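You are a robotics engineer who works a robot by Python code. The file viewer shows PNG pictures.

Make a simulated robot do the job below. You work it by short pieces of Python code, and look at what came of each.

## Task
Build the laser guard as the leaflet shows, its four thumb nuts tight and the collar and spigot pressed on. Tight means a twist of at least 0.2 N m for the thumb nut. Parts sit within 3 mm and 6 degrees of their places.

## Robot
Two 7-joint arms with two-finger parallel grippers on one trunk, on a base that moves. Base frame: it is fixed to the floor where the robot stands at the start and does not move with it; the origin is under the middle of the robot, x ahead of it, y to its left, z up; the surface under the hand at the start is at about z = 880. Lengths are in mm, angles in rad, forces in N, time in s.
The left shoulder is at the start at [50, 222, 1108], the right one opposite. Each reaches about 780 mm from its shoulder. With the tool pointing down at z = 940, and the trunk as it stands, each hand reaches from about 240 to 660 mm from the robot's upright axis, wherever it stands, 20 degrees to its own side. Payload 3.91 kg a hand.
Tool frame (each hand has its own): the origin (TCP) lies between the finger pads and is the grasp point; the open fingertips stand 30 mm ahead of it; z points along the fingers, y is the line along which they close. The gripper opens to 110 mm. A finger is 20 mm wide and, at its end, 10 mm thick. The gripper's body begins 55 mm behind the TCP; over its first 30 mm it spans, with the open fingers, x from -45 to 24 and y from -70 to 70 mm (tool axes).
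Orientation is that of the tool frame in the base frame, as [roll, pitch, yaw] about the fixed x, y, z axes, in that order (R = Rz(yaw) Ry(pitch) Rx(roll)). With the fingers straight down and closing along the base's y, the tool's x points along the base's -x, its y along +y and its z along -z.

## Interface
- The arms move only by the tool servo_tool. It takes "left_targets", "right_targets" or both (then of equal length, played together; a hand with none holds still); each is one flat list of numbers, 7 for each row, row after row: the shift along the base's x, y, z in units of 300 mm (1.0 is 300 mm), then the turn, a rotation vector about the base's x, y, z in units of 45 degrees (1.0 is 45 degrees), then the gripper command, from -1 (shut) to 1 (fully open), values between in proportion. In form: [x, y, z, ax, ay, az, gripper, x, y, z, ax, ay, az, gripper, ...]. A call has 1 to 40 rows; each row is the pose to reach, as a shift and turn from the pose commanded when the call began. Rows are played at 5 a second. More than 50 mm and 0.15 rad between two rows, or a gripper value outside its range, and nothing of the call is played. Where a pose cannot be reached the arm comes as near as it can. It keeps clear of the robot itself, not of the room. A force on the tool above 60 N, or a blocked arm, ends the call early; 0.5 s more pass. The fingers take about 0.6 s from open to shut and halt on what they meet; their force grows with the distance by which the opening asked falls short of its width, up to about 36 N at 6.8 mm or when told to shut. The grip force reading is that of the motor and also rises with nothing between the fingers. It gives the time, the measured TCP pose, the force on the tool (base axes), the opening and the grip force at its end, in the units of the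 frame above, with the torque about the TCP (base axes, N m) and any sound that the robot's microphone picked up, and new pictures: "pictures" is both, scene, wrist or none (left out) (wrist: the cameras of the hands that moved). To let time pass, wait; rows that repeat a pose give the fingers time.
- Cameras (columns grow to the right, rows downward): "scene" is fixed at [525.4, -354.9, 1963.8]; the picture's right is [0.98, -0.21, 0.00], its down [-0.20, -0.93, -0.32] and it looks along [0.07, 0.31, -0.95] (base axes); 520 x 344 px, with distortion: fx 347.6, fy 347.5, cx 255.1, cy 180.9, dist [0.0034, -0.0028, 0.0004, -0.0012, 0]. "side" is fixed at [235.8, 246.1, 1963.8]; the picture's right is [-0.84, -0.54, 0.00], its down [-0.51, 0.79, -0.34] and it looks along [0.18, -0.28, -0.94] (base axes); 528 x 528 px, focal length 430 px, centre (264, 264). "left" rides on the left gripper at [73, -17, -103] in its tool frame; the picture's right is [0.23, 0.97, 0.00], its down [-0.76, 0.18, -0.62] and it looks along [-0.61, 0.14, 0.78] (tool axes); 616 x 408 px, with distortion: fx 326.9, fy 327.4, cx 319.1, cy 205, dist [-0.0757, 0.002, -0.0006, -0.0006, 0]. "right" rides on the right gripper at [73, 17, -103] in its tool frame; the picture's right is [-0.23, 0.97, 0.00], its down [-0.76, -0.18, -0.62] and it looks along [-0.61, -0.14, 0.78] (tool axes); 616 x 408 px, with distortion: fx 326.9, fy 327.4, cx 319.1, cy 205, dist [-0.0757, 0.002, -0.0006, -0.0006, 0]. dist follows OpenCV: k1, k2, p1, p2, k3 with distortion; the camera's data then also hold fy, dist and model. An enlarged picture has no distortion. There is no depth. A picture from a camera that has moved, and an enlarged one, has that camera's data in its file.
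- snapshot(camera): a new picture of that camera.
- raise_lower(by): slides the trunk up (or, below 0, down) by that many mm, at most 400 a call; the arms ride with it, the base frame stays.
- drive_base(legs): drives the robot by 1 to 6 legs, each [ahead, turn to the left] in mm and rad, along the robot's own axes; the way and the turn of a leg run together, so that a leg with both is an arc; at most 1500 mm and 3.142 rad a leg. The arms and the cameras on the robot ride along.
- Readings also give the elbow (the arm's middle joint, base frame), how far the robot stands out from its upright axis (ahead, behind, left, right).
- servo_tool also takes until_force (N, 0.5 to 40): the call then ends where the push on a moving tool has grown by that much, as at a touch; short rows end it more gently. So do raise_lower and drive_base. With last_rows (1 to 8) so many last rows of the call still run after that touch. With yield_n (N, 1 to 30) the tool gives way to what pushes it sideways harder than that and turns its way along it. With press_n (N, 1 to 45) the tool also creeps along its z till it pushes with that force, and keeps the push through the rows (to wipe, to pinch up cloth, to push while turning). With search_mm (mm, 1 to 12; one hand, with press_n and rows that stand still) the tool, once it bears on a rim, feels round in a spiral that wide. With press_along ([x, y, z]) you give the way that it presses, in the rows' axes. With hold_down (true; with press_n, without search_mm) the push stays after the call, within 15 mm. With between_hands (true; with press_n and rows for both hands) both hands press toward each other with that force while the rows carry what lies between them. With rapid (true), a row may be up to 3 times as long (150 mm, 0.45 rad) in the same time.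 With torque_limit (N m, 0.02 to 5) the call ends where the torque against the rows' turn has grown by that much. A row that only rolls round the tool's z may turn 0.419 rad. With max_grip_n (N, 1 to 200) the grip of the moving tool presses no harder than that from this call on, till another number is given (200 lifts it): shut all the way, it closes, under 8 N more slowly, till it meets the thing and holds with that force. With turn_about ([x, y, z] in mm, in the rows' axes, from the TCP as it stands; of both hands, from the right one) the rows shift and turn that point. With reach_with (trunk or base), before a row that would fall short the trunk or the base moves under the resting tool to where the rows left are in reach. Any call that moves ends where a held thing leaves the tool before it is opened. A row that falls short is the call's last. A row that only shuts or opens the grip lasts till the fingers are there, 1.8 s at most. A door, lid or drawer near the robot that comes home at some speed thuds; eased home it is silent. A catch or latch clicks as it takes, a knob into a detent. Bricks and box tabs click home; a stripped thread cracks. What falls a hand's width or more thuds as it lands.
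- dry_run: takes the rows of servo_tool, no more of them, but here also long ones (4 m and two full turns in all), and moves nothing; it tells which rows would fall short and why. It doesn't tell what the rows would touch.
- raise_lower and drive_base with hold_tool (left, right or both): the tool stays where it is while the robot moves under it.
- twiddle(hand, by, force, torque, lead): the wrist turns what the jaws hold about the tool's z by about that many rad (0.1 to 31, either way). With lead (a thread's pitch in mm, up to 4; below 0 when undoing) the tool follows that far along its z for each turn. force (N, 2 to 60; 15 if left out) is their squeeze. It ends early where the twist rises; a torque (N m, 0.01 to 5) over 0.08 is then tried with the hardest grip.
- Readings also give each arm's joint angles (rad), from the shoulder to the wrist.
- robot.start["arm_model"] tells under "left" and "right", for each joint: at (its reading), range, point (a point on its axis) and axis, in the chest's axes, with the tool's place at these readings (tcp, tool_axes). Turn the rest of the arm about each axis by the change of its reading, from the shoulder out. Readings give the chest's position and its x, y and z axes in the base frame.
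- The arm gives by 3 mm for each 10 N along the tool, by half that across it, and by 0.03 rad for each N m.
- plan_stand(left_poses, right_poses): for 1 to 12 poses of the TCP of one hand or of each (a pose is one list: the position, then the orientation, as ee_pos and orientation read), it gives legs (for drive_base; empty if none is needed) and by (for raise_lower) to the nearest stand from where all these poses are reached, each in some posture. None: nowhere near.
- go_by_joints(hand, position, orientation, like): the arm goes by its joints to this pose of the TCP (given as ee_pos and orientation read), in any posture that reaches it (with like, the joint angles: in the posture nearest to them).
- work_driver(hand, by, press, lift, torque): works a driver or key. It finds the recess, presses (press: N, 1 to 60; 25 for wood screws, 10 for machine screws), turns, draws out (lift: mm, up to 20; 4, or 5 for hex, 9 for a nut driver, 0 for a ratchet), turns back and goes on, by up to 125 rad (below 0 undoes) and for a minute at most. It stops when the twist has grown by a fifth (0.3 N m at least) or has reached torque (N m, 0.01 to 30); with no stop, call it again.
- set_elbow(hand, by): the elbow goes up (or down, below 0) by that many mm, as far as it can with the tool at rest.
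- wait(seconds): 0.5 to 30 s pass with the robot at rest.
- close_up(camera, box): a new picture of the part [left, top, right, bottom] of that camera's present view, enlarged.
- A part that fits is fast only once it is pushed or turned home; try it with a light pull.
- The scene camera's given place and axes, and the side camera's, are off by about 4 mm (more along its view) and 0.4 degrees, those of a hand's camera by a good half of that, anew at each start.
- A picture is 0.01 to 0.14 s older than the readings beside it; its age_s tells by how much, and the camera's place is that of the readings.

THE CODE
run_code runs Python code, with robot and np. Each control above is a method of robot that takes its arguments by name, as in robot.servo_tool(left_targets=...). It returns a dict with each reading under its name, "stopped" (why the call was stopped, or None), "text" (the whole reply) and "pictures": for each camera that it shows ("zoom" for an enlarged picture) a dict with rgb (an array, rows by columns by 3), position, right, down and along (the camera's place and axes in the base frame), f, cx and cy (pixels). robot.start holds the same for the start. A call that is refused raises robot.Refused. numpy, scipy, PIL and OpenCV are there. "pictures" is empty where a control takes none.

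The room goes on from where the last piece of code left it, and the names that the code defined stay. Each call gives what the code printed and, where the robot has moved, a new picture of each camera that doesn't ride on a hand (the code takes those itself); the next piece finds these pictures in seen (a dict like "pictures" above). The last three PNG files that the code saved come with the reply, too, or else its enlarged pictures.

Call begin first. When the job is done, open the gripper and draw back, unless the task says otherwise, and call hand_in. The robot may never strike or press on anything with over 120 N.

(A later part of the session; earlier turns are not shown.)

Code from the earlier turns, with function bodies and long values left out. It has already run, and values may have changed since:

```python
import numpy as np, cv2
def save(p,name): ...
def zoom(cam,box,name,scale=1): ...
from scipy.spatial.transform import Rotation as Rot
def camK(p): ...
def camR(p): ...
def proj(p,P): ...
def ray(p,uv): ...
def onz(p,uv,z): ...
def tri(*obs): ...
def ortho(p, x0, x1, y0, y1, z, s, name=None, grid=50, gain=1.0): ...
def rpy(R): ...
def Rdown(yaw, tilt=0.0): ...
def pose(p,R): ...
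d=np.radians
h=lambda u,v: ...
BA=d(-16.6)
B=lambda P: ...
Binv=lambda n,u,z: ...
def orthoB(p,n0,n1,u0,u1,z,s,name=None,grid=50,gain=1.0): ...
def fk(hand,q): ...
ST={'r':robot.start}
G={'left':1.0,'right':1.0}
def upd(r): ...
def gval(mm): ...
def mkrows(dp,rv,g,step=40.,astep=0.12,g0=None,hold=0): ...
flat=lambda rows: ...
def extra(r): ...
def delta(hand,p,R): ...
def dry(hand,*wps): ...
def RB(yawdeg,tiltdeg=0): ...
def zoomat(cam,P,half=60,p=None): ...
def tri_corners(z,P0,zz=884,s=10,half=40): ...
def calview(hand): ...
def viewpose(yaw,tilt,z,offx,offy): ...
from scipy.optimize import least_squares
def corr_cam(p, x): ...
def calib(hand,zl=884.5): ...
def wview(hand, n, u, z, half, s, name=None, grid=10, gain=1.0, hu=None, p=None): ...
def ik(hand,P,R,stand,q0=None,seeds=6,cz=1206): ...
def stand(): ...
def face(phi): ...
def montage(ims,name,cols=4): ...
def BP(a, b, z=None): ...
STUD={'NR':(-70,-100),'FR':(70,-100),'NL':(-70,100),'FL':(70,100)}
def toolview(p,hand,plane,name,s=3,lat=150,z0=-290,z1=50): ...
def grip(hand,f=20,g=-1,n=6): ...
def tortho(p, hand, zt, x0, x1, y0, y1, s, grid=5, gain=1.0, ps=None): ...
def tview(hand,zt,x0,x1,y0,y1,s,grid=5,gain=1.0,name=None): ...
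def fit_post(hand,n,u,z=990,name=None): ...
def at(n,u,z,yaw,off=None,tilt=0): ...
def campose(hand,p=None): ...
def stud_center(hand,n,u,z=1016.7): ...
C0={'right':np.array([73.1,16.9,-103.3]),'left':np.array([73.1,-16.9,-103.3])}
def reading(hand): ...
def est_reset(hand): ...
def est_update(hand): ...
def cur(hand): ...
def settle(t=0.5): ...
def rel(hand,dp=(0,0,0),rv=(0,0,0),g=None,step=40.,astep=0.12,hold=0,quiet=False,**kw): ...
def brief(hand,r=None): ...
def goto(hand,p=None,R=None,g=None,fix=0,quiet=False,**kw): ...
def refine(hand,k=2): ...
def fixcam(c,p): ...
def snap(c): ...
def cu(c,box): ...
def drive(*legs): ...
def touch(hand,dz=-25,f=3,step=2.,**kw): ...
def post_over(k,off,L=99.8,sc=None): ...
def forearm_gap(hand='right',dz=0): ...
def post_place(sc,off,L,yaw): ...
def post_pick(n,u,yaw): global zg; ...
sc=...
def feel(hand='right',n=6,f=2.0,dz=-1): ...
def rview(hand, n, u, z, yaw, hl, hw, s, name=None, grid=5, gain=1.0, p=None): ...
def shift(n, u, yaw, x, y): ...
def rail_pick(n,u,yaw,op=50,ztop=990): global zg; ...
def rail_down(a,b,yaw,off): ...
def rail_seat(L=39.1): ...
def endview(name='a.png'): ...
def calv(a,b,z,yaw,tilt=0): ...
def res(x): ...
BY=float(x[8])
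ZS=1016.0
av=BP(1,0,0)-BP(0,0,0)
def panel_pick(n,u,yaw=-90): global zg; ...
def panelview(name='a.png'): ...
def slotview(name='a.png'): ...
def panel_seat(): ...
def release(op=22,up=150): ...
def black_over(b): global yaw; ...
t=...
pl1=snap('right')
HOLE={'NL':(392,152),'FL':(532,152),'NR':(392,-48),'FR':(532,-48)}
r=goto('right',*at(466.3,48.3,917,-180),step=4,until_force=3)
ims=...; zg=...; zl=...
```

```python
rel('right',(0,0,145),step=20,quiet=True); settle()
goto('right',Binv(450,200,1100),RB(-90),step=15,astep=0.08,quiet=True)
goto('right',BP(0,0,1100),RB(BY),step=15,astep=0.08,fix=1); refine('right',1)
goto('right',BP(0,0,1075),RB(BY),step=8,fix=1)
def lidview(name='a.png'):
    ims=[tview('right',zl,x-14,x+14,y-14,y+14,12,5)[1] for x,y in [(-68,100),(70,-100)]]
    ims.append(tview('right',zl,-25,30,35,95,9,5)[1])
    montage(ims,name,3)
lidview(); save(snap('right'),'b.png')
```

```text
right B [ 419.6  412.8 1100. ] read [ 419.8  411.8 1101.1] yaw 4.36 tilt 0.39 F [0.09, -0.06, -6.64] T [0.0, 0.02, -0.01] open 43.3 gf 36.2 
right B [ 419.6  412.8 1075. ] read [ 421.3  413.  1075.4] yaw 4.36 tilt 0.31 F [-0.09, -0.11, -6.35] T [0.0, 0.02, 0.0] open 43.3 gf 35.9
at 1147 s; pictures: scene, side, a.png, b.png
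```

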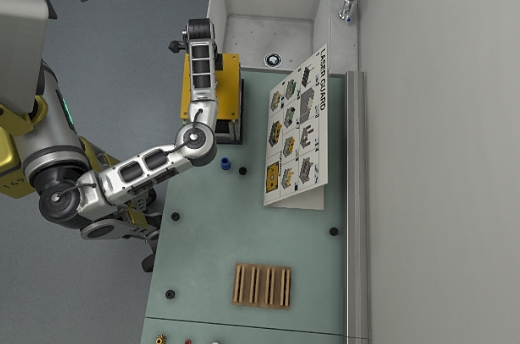

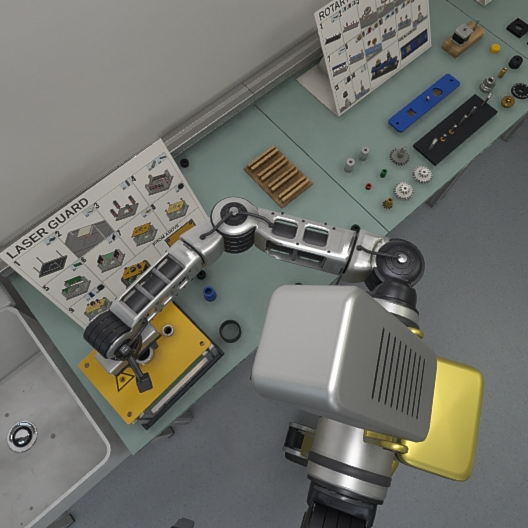

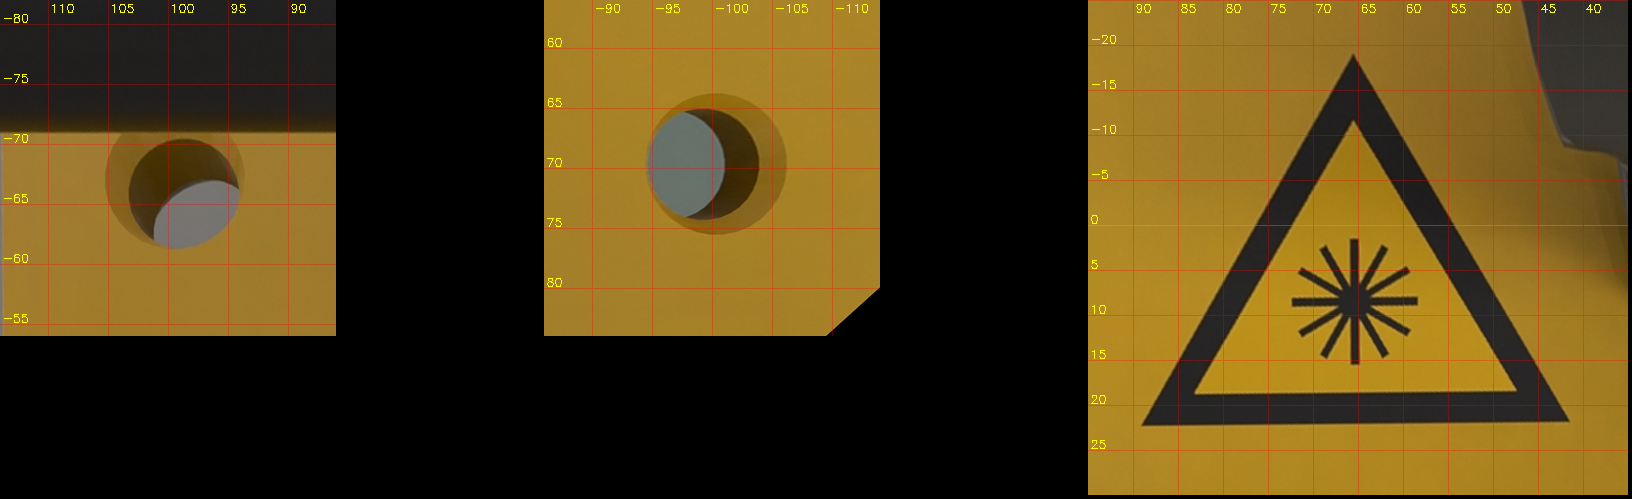

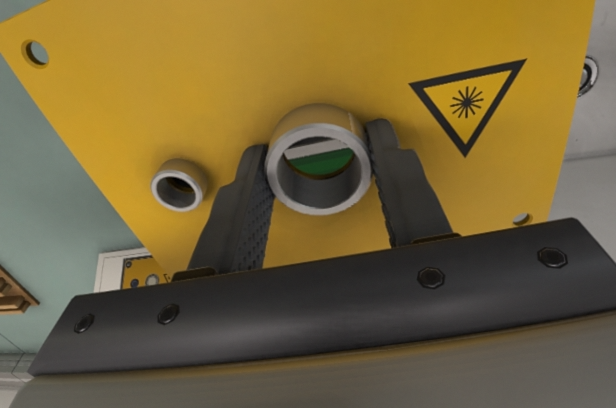

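```python
pc_=snap('right'); P,R=cur('right'); camT=R.T@(pc_['position']-P); print(camT)
meas=np.array([(-67.2,99.4),(69.7,-100.4),(-19.1,65.5),(22.3,89.1),(21.8,41.5)])
model=np.array([(-70,100,0),(70,-100,0),(-20.9,65.6,0),(20.4,89.4,0),(20.3,41.6,0.)])
def rs(x):
    Q=model.copy(); Q[2:,:2]+=x[6:8]
    X=Rot.from_rotvec(x[3:6]).apply(Q)+x[:3]
    t=(zl-camT[2])/(X[:,2]-camT[2]); Y=camT[:2]+(X[:,:2]-camT[:2])*t[:,None]
    return np.r_[((Y-meas)/0.12).ravel(),x[6:8]/0.4,x[1]/0.3,x[3]/0.004,x[0]/0.7]
s=least_squares(rs,np.r_[0,0,zl,0,0,0,0,0]); x=s.x; print(x[:3].round(2),np.degrees(x[3:6]).round(2),x[6:].round(2),2*s.cost, np.sqrt(np.diag(np.linalg.inv(s.jac.T@s.jac))).round(3))
LT=x[:3].copy(); LR=Rot.from_rotvec(x[3:6]).as_matrix()
def lidpose(z,da=0,db=0):
    R=RB(BY)@LR.T; return BP(da,db,z)-R@LT,R
goto('right',*lidpose(1035),step=5,fix=2); refine('right',1)
goto('right',*lidpose(1023.5),step=2,fix=1,until_force=3)
lidview()
```

```text
[ 70.86074929  16.36036814 -97.96331723]
[ 0.5  -0.16 34.  ] [-0.    0.46 -0.44] [0.31 0.34] 8.762592220804919 [0.128 0.183 0.104 0.003 0.003 0.001 0.179 0.195]
right B [ 419.8  413.  1069. ] read [ 420.8  411.5 1068.7] yaw 4.02 tilt 0.82 F [-0.19, -0.24, -6.26] T [0.0, -0.02, 0.01] open 43.3 gf 36.0 
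right B [ 419.8  413.  1057.5] read [ 420.8  412.5 1057.1] yaw 3.50 tilt 0.52 F [0.2, 0.17, -6.47] T [0.0, -0.03, 0.01] open 43.3 gf 36.2
at 1156 s; pictures: scene, side, a.png
```

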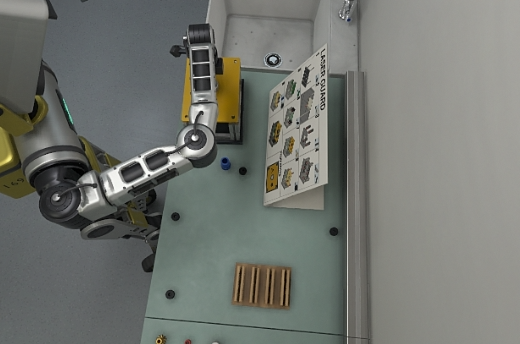

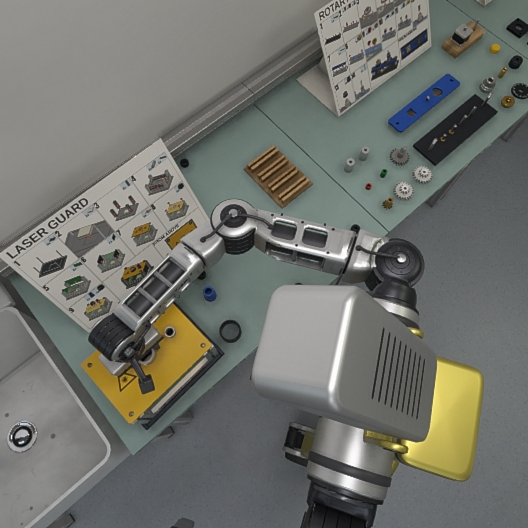

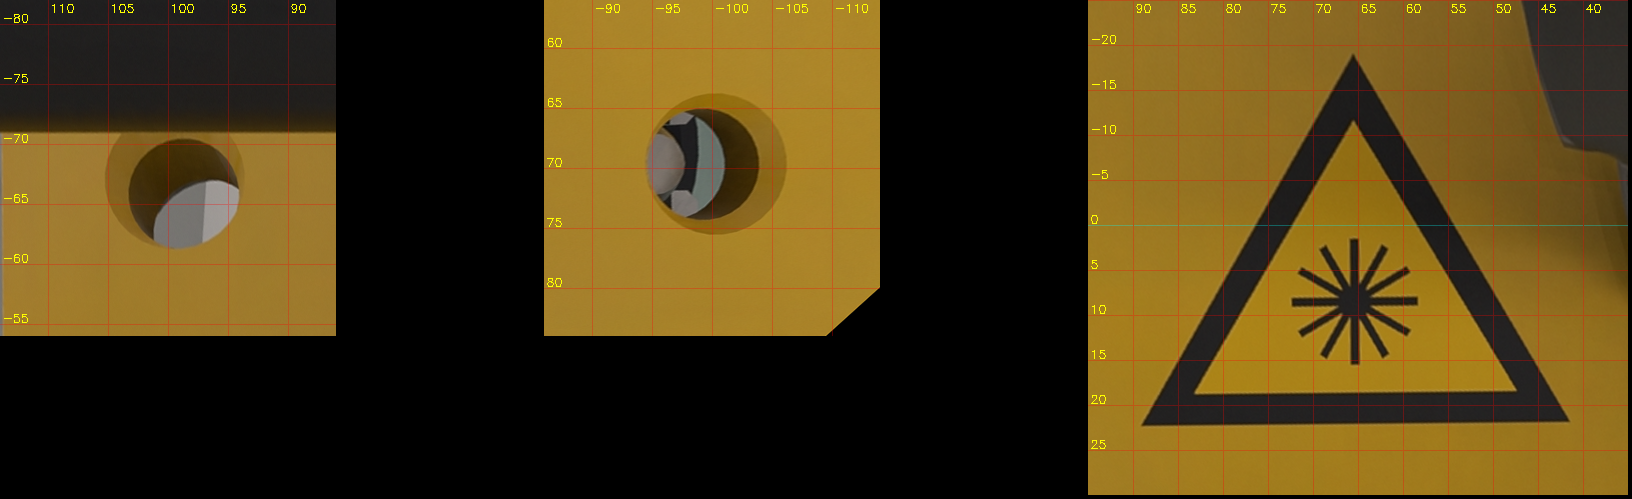

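```python
rel('right',(0,0,0),(0,0,d(0.3)),quiet=True,hold=2); settle(); brief('right')
r=rel('right',(0,0,-12),step=1.0,until_force=3,quiet=True); settle(); brief('right')
if not r['bad']:
    r=touch('right',-9,f=4,step=1.0); feel(f=2)
    print('lid top',cur('right')[0][2]-34,reading('right')[0][2]-34)
lidview()
```

```text
right B [ 419.8  413.  1057.5] read [ 421.   411.3 1056.5] yaw 4.02 tilt 0.47 F [-0.51, -0.28, -6.55] T [-0.02, -0.03, 0.03] open 43.3 gf 36.8 
right B [ 420.   412.9 1045.6] read [ 421.3  412.1 1045.1] yaw 3.85 tilt 0.41 F [-0.8, 0.7, -6.34] T [0.0, 0.01, -0.1] open 43.3 gf 35.8 
   >> stopped in row 6 (right hand): the force on the tool changed by as much as was asked; the commanded pose now lies on the row's line, as far along as the tool got
right B [ 419.9  412.9 1042.5] read [ 421.1  412.7 1042.4] yaw 4.02 tilt 0.37 F [0.0, 0.34, -5.45] T [0.05, 0.08, -0.03] open 43.3 gf 36.4 
right B [ 419.9  412.9 1039.5] read [ 421.2  412.7 1042.4] yaw 4.02 tilt 0.35 F [1.37, -0.15, 2.53] T [-0.01, 0.18, 0.0] open 43.3 gf 36.0 
lid top 1005.4703130673975 1008.4000000000001
at 1166 s; pictures: scene, side, a.png
```

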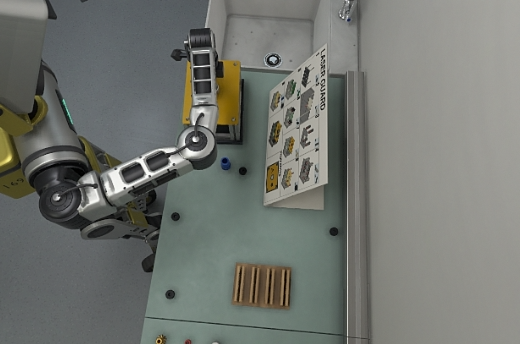

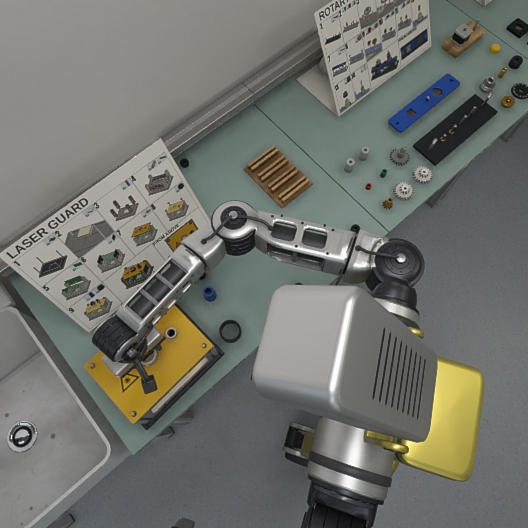

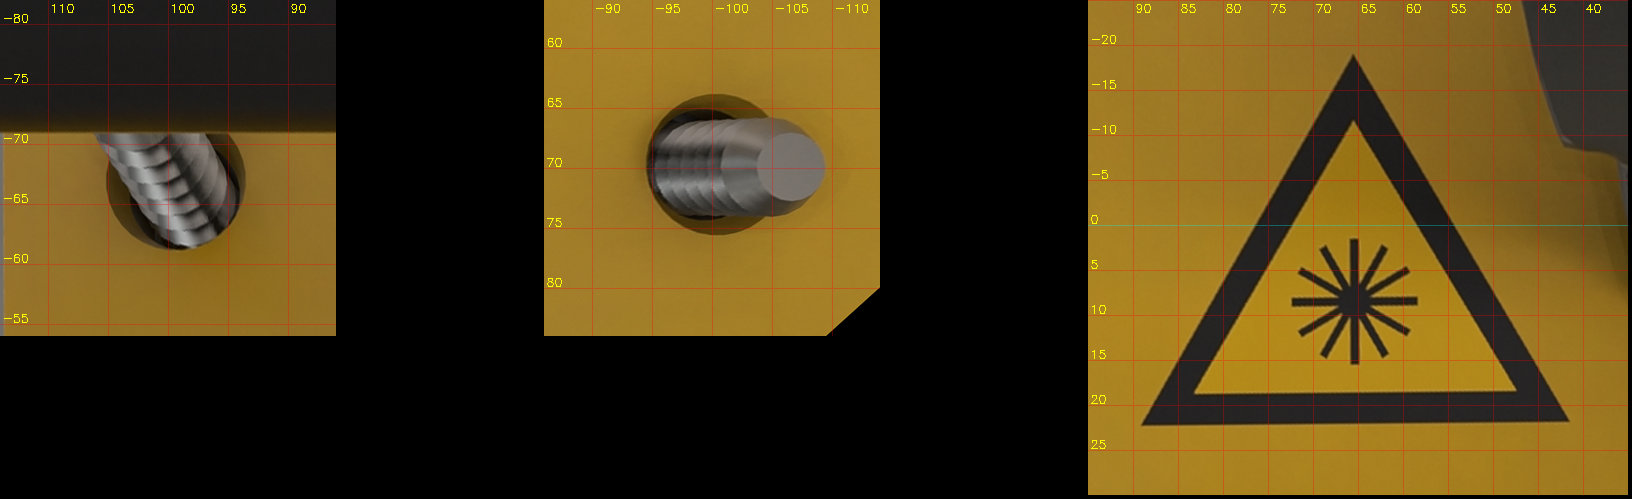

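```python
rel('right',(0,0,0.8),quiet=True,hold=1)
rel('right',g=gval(62),hold=3,quiet=True); rel('right',(0,0,40),step=10,quiet=True); settle()
goto('right',BP(-50,-10,1160),RB(BY),g=1); refine('right',1)
p=snap('right'); save(p,'b.png'); ims=[]
for k,v in STUD.items():
    q=BP(*v); ims.append(rview('right',q[0],q[1],1007.5,BY,17,17,10,None,grid=5,p=p))
montage(ims,'a.png',4); print(B(p['position']), Rot.from_euler('z',BA+d(BY)).as_matrix().T@(p['position']-BP(0,0,1007.5)))
```

```text
right B [ 370.3  399.4 1160. ] read [ 371.2  399.5 1159.1] yaw 4.65 tilt 0.09 F [0.06, 0.06, -0.26] T [-0.01, -0.01, 0.0] open 109.8 gf 0.0 
[ 298.2  410.2 1258. ] [-121.23740887    6.5320476   250.52524917]
at 1173 s; pictures: scene, side, b.png, a.png
```

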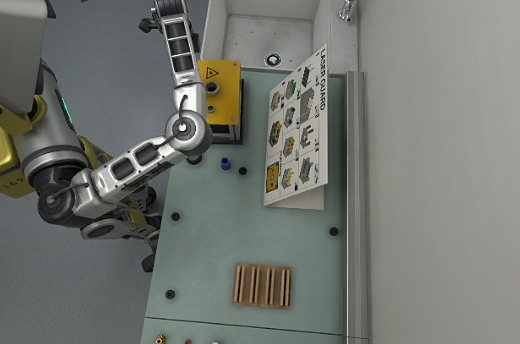

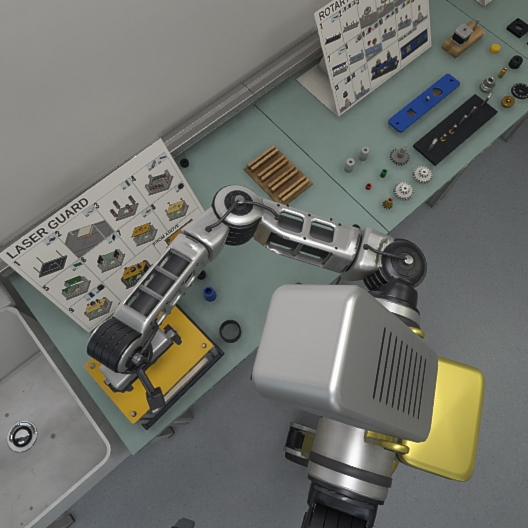

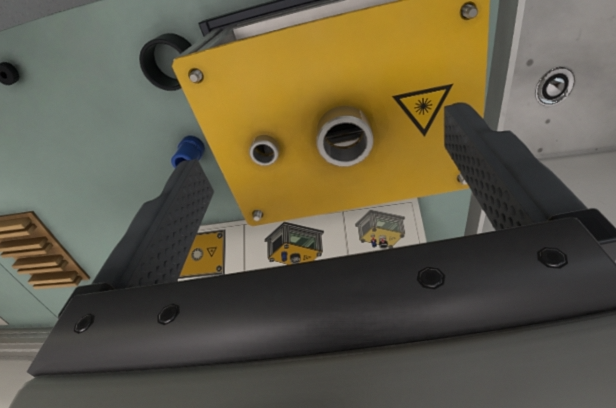

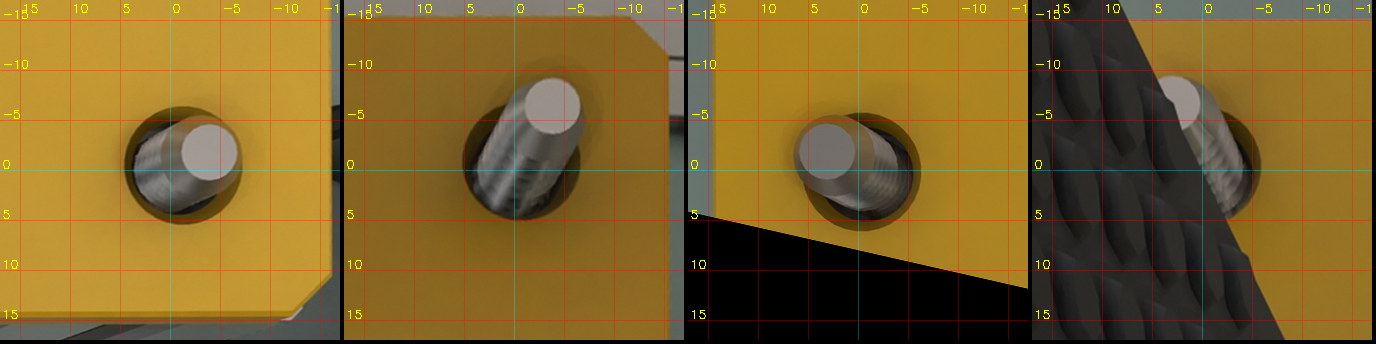

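```python
goto('right',Binv(520,200,1120),RB(-30),g=gval(50),quiet=True)
goto('right',Binv(530,200,1000),RB(-30)); refine('right',1)
i1=wview('right',530,200,894,20,12,None,grid=5,gain=2.2)[1]; print(B(snap('right')['position']))
goto('right',Binv(530,195,1000),RB(-10),quiet=True)
goto('right',Binv(530,170,1000),RB(60)); refine('right',1)
i2=wview('right',530,200,894,20,12,None,grid=5,gain=2.2)[1]; print(B(snap('right')['position']))
montage([i1,i2],'a.png',2)
```

```text
right B [ 530.2  199.8 1000.2] read [ 530.9  198.8 1000.5] yaw -30.24 tilt 0.18 F [-0.19, 0.13, 0.14] T [-0.02, -0.02, 0.02] open 50.6 gf 0.1 
[ 476.5  249.9 1097.9]
right B [ 530.5  170.1 1000.3] read [ 531.7  168.5 1000.5] yaw 59.95 tilt 0.16 F [0.0, 0.09, 0.04] T [-0.03, -0.01, 0.01] open 50.6 gf 0.1 
[ 481.4  116.6 1098.4]
at 1187 s; pictures: scene, side, a.png
```

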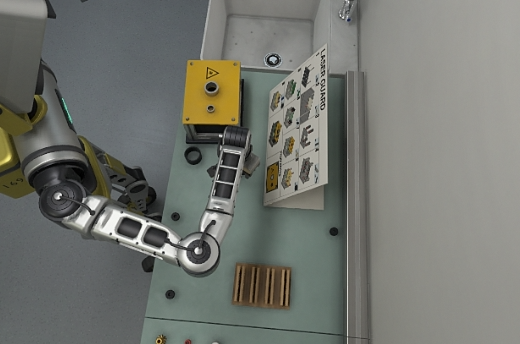

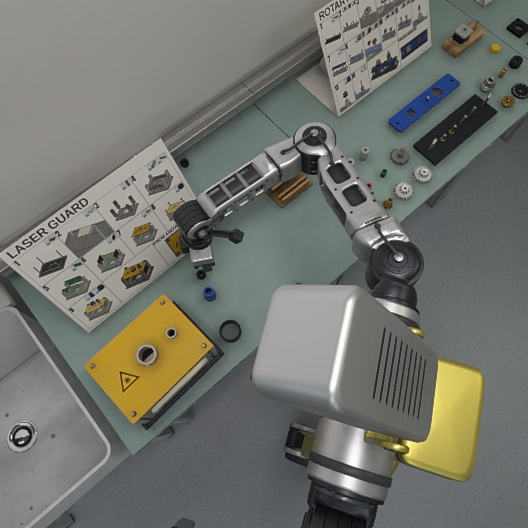

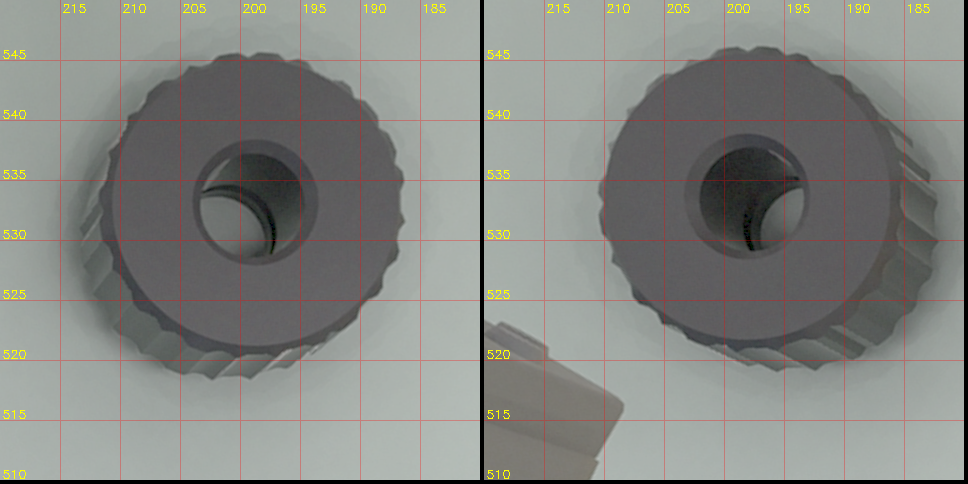

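```python
def nut_pick(n,u,yaw,op=44):
    global zg
    goto('right',*at(n,u,990,yaw),g=gval(op),quiet=True); goto('right',*at(n,u,940,yaw),step=15,fix=1,quiet=True); refine('right',1); goto('right',*at(n,u,940,yaw),fix=1,quiet=True)
    r=goto('right',*at(n,u,912.7,yaw),step=3,until_force=3)
    if r['bad']: return False
    grip('right',20); zg=cur('right')[0][2]
    rel('right',(0,0,10),step=3,quiet=True); rel('right',(0,0,70),quiet=True); settle()
    return True
def nut_over(k,yaw):
    global sc
    q=BP(*STUD[k]); goto('right',Binv(q[0],q[1],1100),RB(yaw),fix=1,quiet=True); refine('right',1)
    goto('right',Binv(q[0],q[1],1085),RB(yaw),fix=1)
    sc,_,i3=stud_center('right',round(q[0]),round(q[1]),ZS); print('stud',q.round(2),sc)
    _,i1=tview('right',zg-893,-18,20,-18,18,14,5,gain=2)
    _,i2=tview('right',cur('right')[0][2]-ZS,-10,10,-10,10,20,5,gain=1)
    montage([i1,i2],'a.png',2)
if nut_pick(533.7,198.5,0):
    rel('right',(0,0,100),quiet=True); settle()
    nut_over('FR',-30); print(ST['r']['right_joint angles'])
```

```text
right B [533.6 198.6 912.6] read [534.7 197.9 912.8] yaw -0.05 tilt 0.19 F [-0.24, -0.49, 0.24] T [0.0, -0.04, 0.02] open 44.3 gf 0.2 
right B [533.6 198.6 912.6] read [534.8 198.8 913.4] yaw -0.11 tilt 0.31 F [0.32, 0.06, 0.07] T [-0.02, -0.01, -0.01] open 25.0 gf 17.5 
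right B [ 497.   318.4 1085. ] read [ 497.   317.6 1084.4] yaw -30.13 tilt 0.07 F [0.07, -0.19, -0.11] T [-0.01, 0.03, 0.0] open 25.0 gf 17.6 
stud [497.   318.42] [497.  317.5]
[1.604, 0.4, -1.497, 1.445, -1.552, 1.66, -1.011]
at 1214 s; pictures: scene, side, a.png
```

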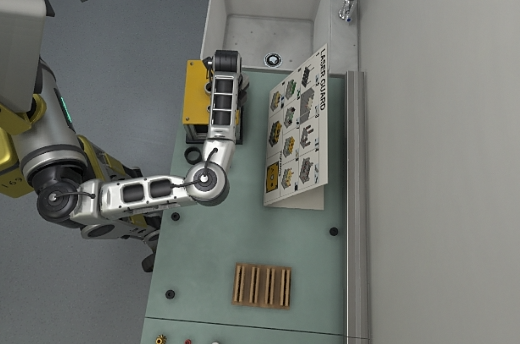

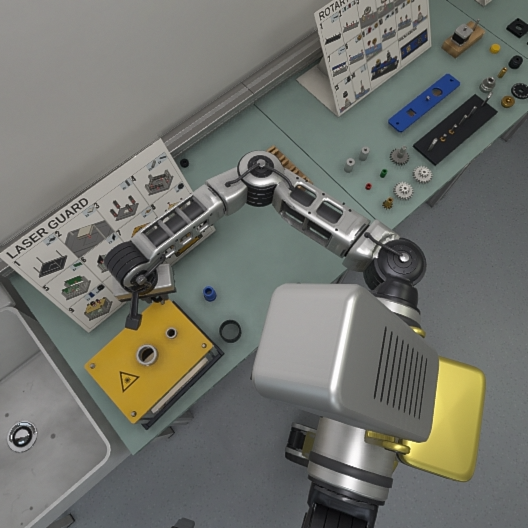

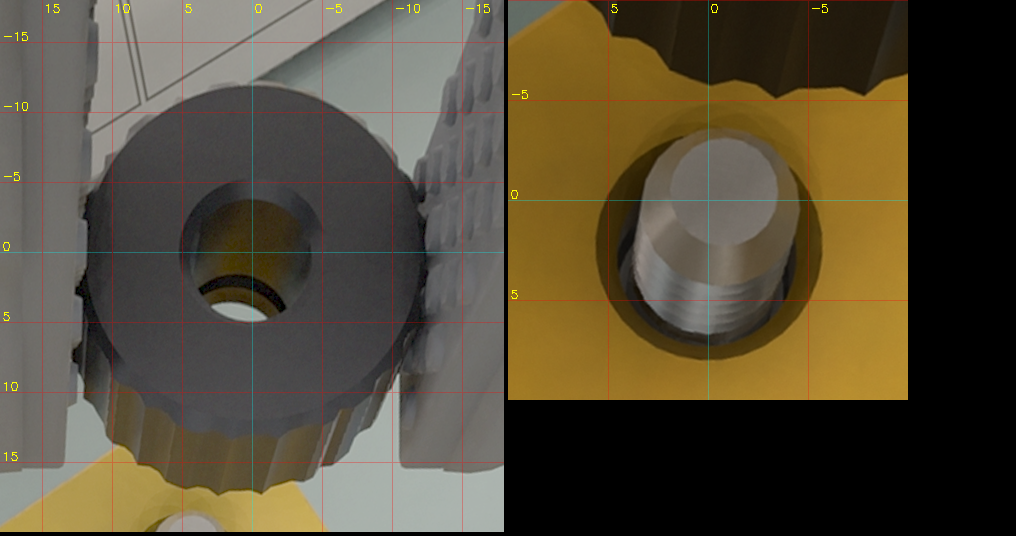

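```python
def nut_set(sc,off,yaw):
    L=zg-880; R=RB(yaw)
    goto('right',Binv(sc[0],sc[1],ZS+3)-R@np.array([off[0],off[1],L]),R,step=8,fix=1)
    r=touch('right',-13,f=3,step=1.0); feel(f=2.5)
    print('nut bottom',cur('right')[0][2]-L,reading('right')[0][2]-L)
nut_set(sc,(-0.1,0),-30)
_,i1=tview('right',zg-893,-18,35,-22,22,10,5,gain=2)
montage([i1],'a.png',1)
```

```text
right B [ 496.9  317.6 1051.6] read [ 496.7  317.5 1050.2] yaw -29.96 tilt 0.07 F [-0.27, -0.19, -0.35] T [0.01, 0.02, 0.01] open 24.6 gf 16.7 
   >> stopped in row 4 (right hand): the force on the tool changed by as much as was asked; the commanded pose now lies on the row's line, as far along as the tool got
right B [ 496.9  317.6 1049.2] read [ 498.   316.8 1049. ] yaw -30.02 tilt 0.16 F [0.27, 1.42, 0.08] T [0.05, 0.02, 0.01] open 24.6 gf 17.1 
right B [ 496.9  317.6 1047.2] read [ 498.1  316.8 1049. ] yaw -30.02 tilt 0.27 F [0.79, 2.39, 3.7] T [0.04, 0.01, 0.02] open 24.6 gf 17.0 
nut bottom 1014.5998557995852 1016.3801725245269
at 1221 s; pictures: scene, side, a.png
```

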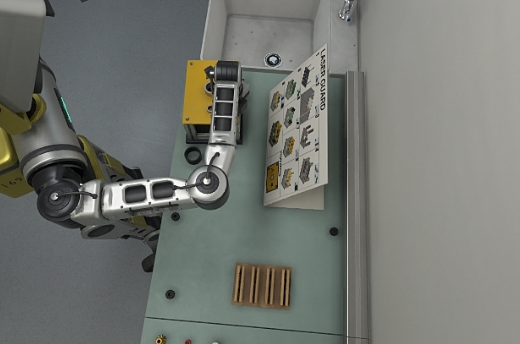

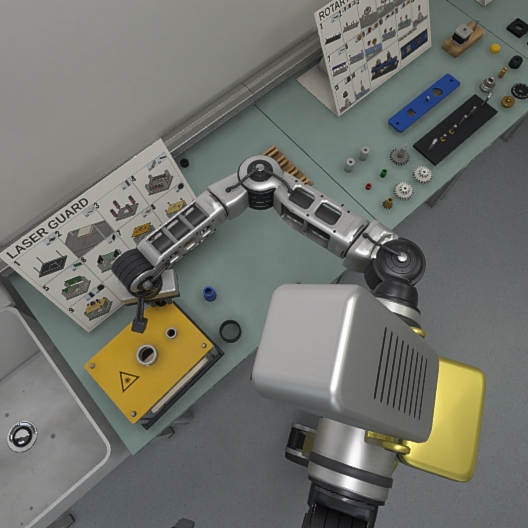

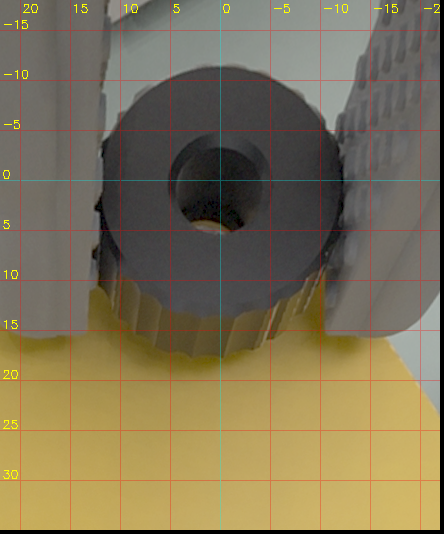

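```python
def relax(n=2):
    for i in range(n):
        F=np.array(ST['r']['right_mean force']); 
        if np.hypot(F[0],F[1])<0.8: break
        rel('right',(F[0]*0.17,F[1]*0.17,0),quiet=True,hold=1); settle(1.0)
    brief('right')
relax()
def roll(a,astep=0.25,**kw):
    # a>0: clockwise seen from above
    R=cur('right')[1]
    r=rel('right',(0,0,0),R[:,2]*a,astep=astep,quiet=True,**kw); settle(); brief('right'); print('   j7',ST['r']['right_joint angles'][6]); return r
roll(-1.6,press_n=3,torque_limit=0.15)
for i in range(2): 
    r=roll(2.6,press_n=3,torque_limit=0.15)
    if 'stopped' in r['text']: break
_,i1=tview('right',zg-893,-18,35,-22,22,10,5,gain=2)
montage([i1,snap('right')['rgb']],'a.png',2)
```

```text
right B [ 496.9  318.  1047.2] read [ 498.1  316.8 1049. ] yaw -30.07 tilt 0.03 F [-0.02, 0.66, 3.81] T [-0.01, 0.11, 0.02] open 24.6 gf 17.1 
   >> stopped in row 3 (right hand): the torque grew by the amount asked; the commanded pose is now the measured one
right B [ 497.9  317.  1048.1] read [ 498.4  316.7 1048.5] yaw -20.33 tilt 0.09 F [-0.04, 0.17, 0.29] T [0.04, 0.01, -0.04] open 24.5 gf 21.2 
   j7 -1.18
right B [ 496.4  318.2 1047.8] read [ 495.9  318.1 1047.8] yaw 190.64 tilt 0.02 F [-2.62, 0.15, 4.11] T [-0.04, 0.05, 0.03] open 24.5 gf 21.6 
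   j7 1.421
   >> right hand out of reach, approached as far as the arm can: row 7 (row 7: joint 7 at its end (1 is at the shoulder); short by 0.0 mm and 0.052 rad)
right B [ 496.7  318.8 1047. ] read [ 496.6  318.5 1047.3] yaw 99.31 tilt 0.35 F [-1.59, 2.1, 3.94] T [0.01, 0.07, 0.02] open 24.5 gf 20.8 
   j7 3.011
at 1230 s; pictures: scene, side, a.png
```

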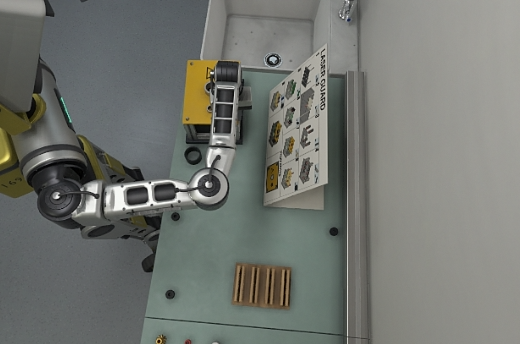

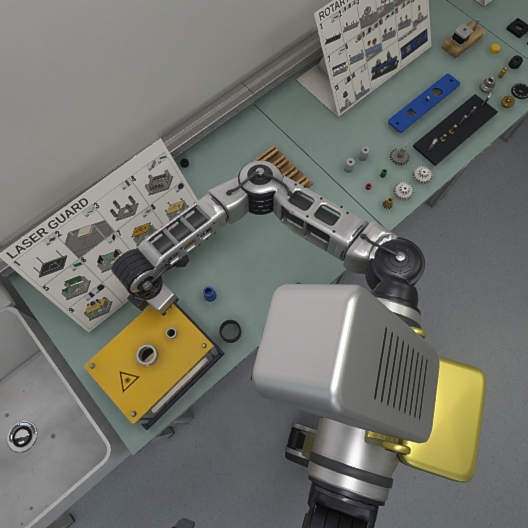

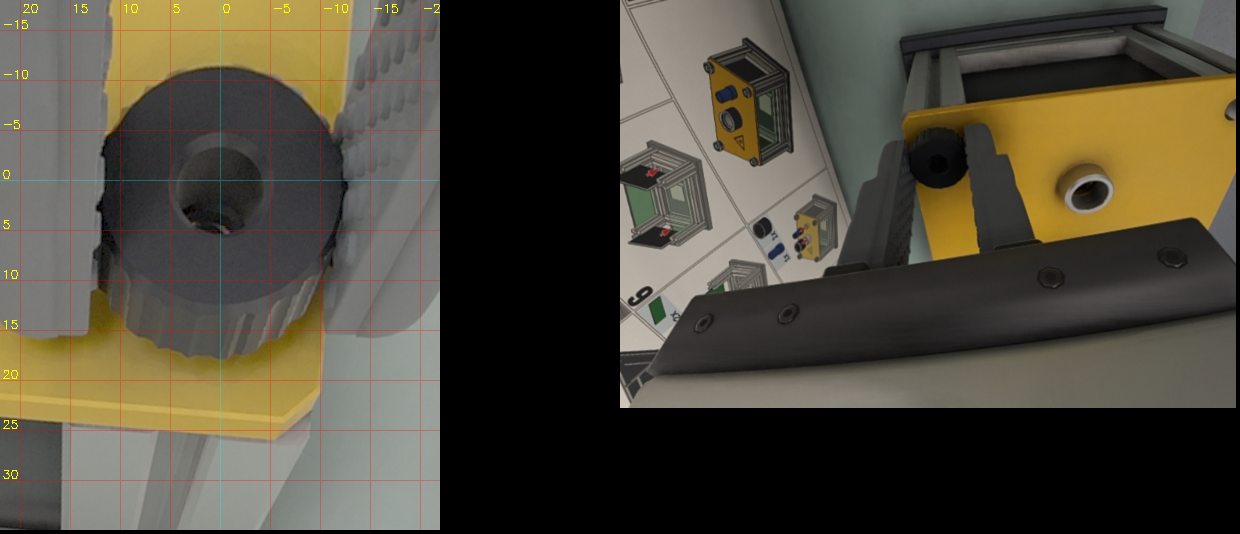

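```python
relax()
for i in range(3):
    rel('right',(0,0,0.9),quiet=True,hold=1); settle(1.0); brief('right')
    if ST['r']['right_mean force'][2]<-2: break
```

```text
right B [ 496.3  319.6 1047. ] read [ 496.6  318.5 1047.3] yaw 99.31 tilt 0.35 F [0.65, 3.0, 0.36] T [0.03, 0.03, -0.02] open 24.5 gf 21.3 
right B [ 496.3  319.6 1047.9] read [ 496.6  318.5 1047.3] yaw 99.31 tilt 0.35 F [0.96, 2.8, -1.48] T [0.07, -0.03, 0.02] open 24.5 gf 21.4 
right B [ 496.3  319.6 1048.8] read [ 496.6  318.5 1047.3] yaw 99.43 tilt 0.23 F [-0.8, 0.32, -5.2] T [0.02, -0.04, -0.01] open 24.5 gf 21.3
at 1236 s; pictures: scene, side
```

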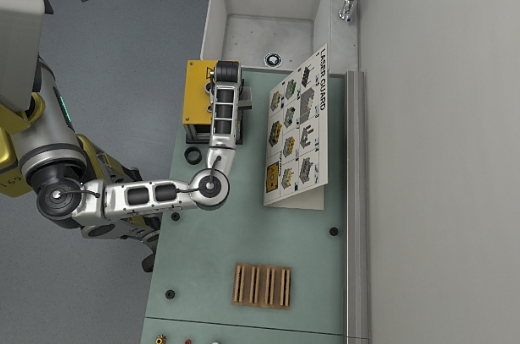

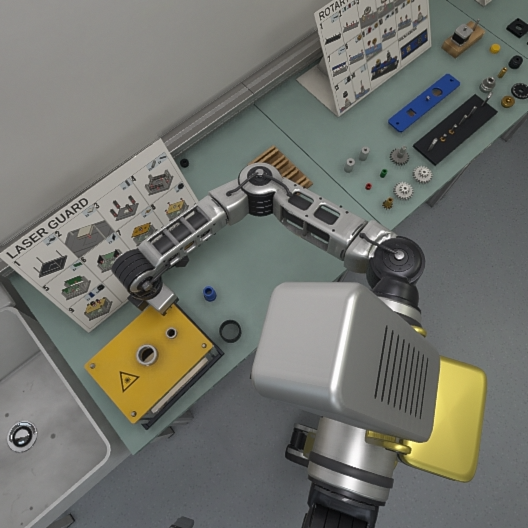

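```python
rel('right',(0,0,-1.4),quiet=True,hold=1)
rel('right',g=gval(38),hold=3,quiet=True,max_grip_n=200); settle()
roll(-3.6)
def nutview(name='a.png',zt=None):
    P,R=cur('right')
    _,i1=tview('right',P[2]-1008,-22,30,-26,26,9,5,gain=2)
    _,i2=tview('right',zg-893,-22,30,-26,26,9,5,gain=2)
    if name: montage([i1,i2],name,2)
    return [i1,i2]
a1=nutview(None)
def twid(by,torque=0.3,force=15,lead=1.25):
    r=upd(robot.twiddle(hand='right',by=by,force=force,torque=torque,lead=lead)); extra(r); est_reset('right')
    G['right']=gval(r['right_opening']); settle(); brief('right'); print('   j7',ST['r']['right_joint angles'][6],'clock',r['clock']); return r
r=twid(12)
a2=nutview(None); montage(a1+a2,'a.png',4)
```

```text
right B [ 498.1  319.1 1046.2] read [ 498.8  318.8 1046.1] yaw -54.60 tilt 0.58 F [0.17, 0.0, 0.26] T [0.0, 0.0, -0.02] open 37.6 gf 0.1 
   j7 -0.59
   >> fingers rolled: 12.008 | strokes: 5
right B [ 496.7  318.9 1048.4] read [ 497.5  318.9 1048.5] yaw 157.98 tilt 0.85 F [-0.03, -0.23, -0.46] T [0.04, -0.01, -0.01] open 39.3 gf 0.0 
   j7 1.986 clock 1280.8
at 1281 s; pictures: scene, side, a.png
```

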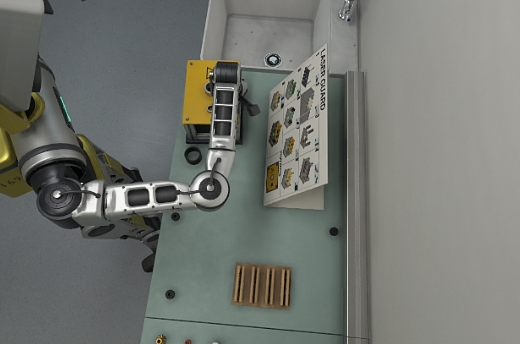

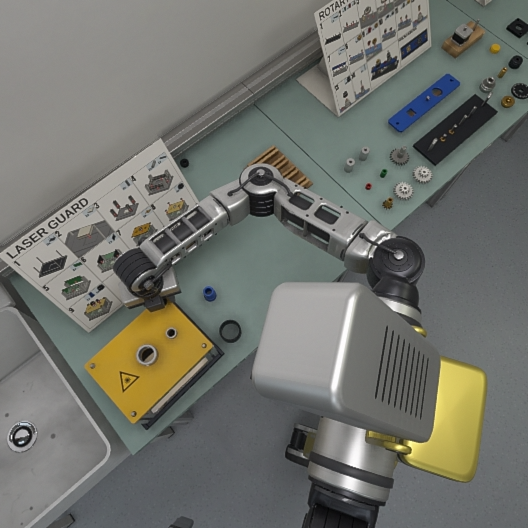

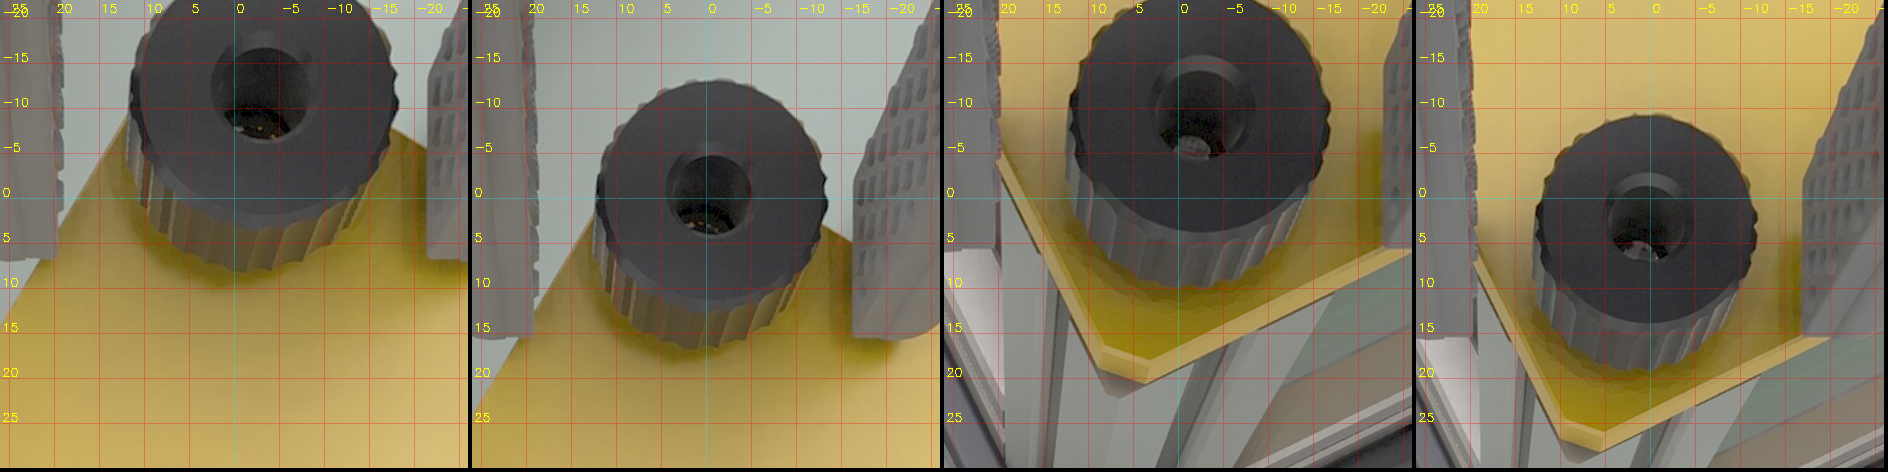

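```python
def yawnow():
    R=cur('right')[1]; return np.degrees(np.arctan2(-R[1,0],-R[0,0])-BA)
roll(-2.6)
goto('right',Binv(497.1,318.0,1044.3),RB(yawnow()),fix=2)
r=twid(26); print(r['text'][-600:])
nutview()
```

```text
right B [ 497.   319.  1048.4] read [ 497.6  319.4 1049.1] yaw -52.88 tilt 0.88 F [-0.08, -0.49, 0.09] T [0.01, -0.04, 0.02] open 39.3 gf 0.1 
   j7 -0.607
right B [ 497.1  318.  1044.3] read [ 496.   316.4 1044.6] yaw -52.88 tilt 0.29 F [-0.21, 0.11, 0.12] T [-0.02, 0.04, 0.0] open 39.3 gf 0.1 
   >> fingers rolled: 9.076 | strokes: 6 | stopped: the twist at the wrist rose to the torque asked for
right B [ 495.8  318.6 1050.6] read [ 496.6  318.4 1049.7] yaw 145.89 tilt 0.59 F [0.28, 0.15, -0.05] T [0.02, 0.0, -0.03] open 39.4 gf 0.0 
   j7 2.196 clock 1332.7
e: [-0.1, 0.1, -0.2]
right_mean force: [0.25, 0.05, -0.06]
right_ft_torque: [0.03, 0.0, 0.01]
right_opening: 39.4
right_gripper_force: 0.0
right_joint angles: [1.408, 0.387, -1.339, 1.459, -1.749, 1.724, 2.196]
right_elbow: [473.4, -106.1, 1201.0]
trunk travel left (down, up): [-484.0, -2.0]
robot x, y, heading: [70.9, 114.3, 0.271]
stands out: [553.0, 293.0, 561.0, 384.0]
chest position: [70.8, 110.4, 1242.7]
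chest axes: [[0.9638, 0.2667, 0.0], [-0.2667, 0.9638, 0.0], [0.0, 0.0, 1.0]]
stops so far: 1
fingers rolled: 9.076
strokes: 6
stopped: the twist at the wrist rose to the torque asked for
at 1333 s; pictures: scene, side, a.png
```

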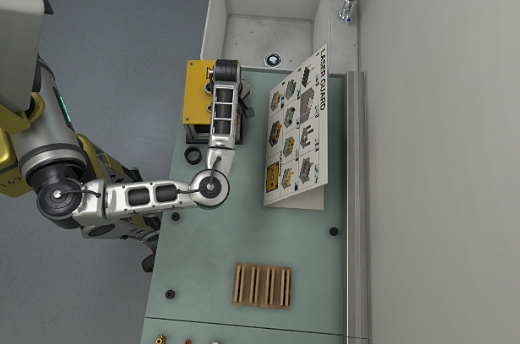

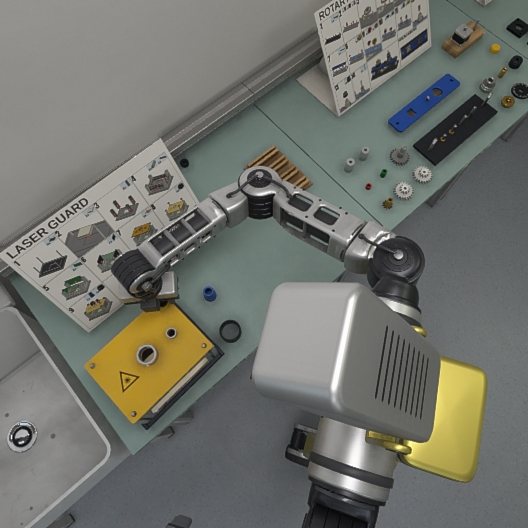

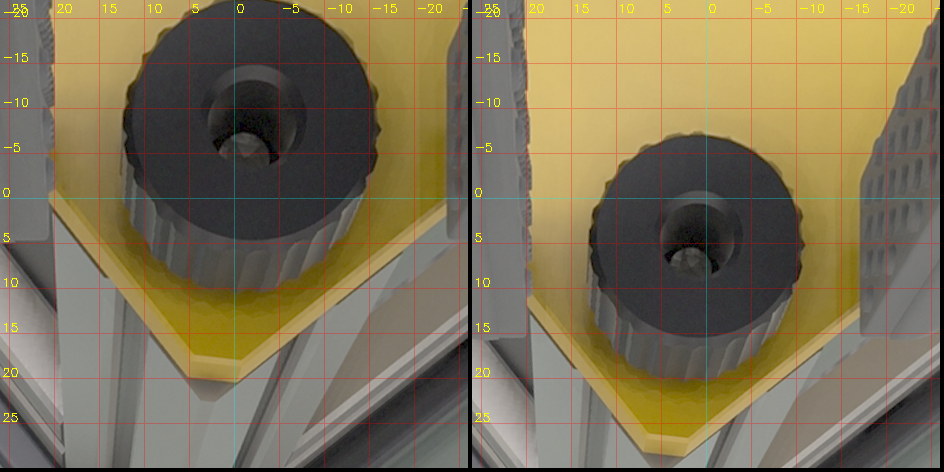

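```python
roll(-3.3); rel('right',(0,0,40),quiet=True); settle()
def sideview(Pt,yaw,dist=170,hgt=35,tilt=42,go=True):
    R=RB(yaw-13,tilt); hd=Binv(np.cos(d(yaw)),np.sin(d(yaw)),0)
    R=RB(yaw+10,tilt)
    C=Pt-hd*dist+[0,0,hgt]; return C-R@C0['right'],R
Pn=BP(*STUD['FR'],1012); P,R=sideview(Pn,70); print(B(P))
t=dry('right',(P+[0,0,70],R),(P,R)); print(t)
if t.startswith('every'):
    goto('right',P+[0,0,70],R,g=1,quiet=True); goto('right',P,R,step=15)
    z=zoomat('right',Pn,55); save(z,'a.png'); save(snap('right'),'b.png')
```

```text
right B [ 496.7  318.6 1050.9] read [ 496.9  317.7 1050.4] yaw -25.20 tilt 0.61 F [-0.28, -0.26, 0.13] T [-0.04, 0.04, 0.01] open 39.4 gf 0.1 
   j7 -1.089
[ 476.9  277.3 1019.1]
every row is in reach
right B [ 477.4  277.1 1037. ] read [ 477.4  275.9 1036.4] yaw 77.88 tilt 44.39 F [2.57, -7.45, 32.85] T [1.07, 1.38, 0.21] open 109.2 gf 0.1
at 1345 s; pictures: scene, side, a.png, b.png
```

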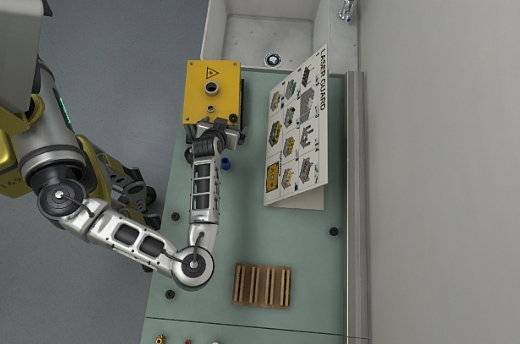

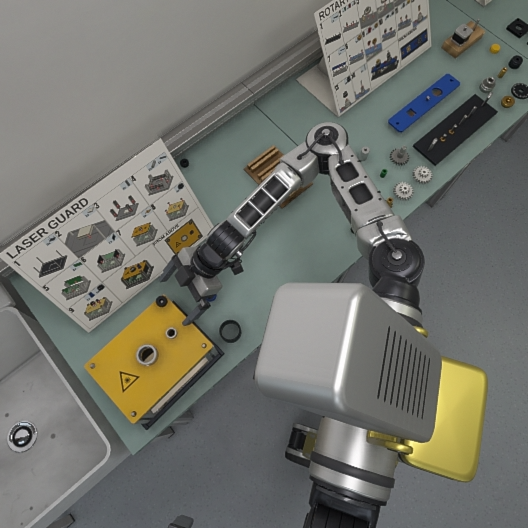

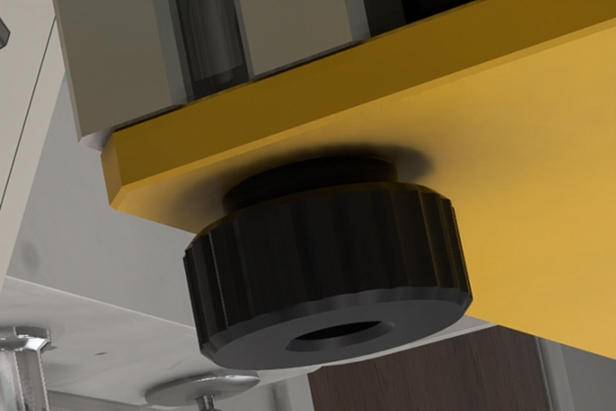

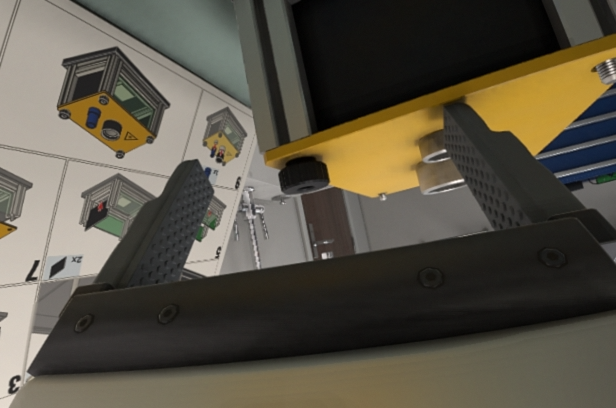

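```python
rel('right',(0,0,20),step=5,quiet=True); est_reset('right'); settle(); brief('right')
rel('right',(0,0,80),quiet=True); est_reset('right'); settle()
goto('right',BP(-50,-10,1160),RB(BY)); refine('right',2)
for k in ('NR','NL'):
    q=BP(*STUD[k]); print(k,q.round(2),stud_center('right',round(q[0]),round(q[1]),ZS)[0])
goto('right',BP(-50,-50,1160),RB(BY+20)); refine('right',2)
for k in ('NR','NL'):
    q=BP(*STUD[k]); print(k,q.round(2),stud_center('right',round(q[0]),round(q[1]),ZS)[0])
save(snap('right'),'a.png')
```

```text
right B [ 475.7  277.8 1040. ] read [ 476.2  276.7 1039.7] yaw 79.77 tilt 42.11 F [0.34, 1.17, 2.55] T [0.12, 0.14, -0.04] open 109.7 gf 0.2 
right B [ 370.2  398.9 1158.7] read [ 369.5  398.7 1157.4] yaw 4.13 tilt 0.07 F [-0.05, 0.13, -0.15] T [0.0, 0.0, -0.01] open 109.7 gf 0.2 
NR [357.41 307.81] [356.5   307.875]
NL [342.25 507.24] [341.875  507.3125]
right B [ 373.5  359.1 1159.9] read [ 373.3  358.4 1159.5] yaw 24.37 tilt 0.25 F [0.37, -0.12, 0.22] T [0.0, 0.0, -0.02] open 109.7 gf 0.1 
NR [357.41 307.81] [357.5    308.1875]
NL [342.25 507.24] [342.4375 507.5   ]
at 1361 s; pictures: scene, side, a.png
```

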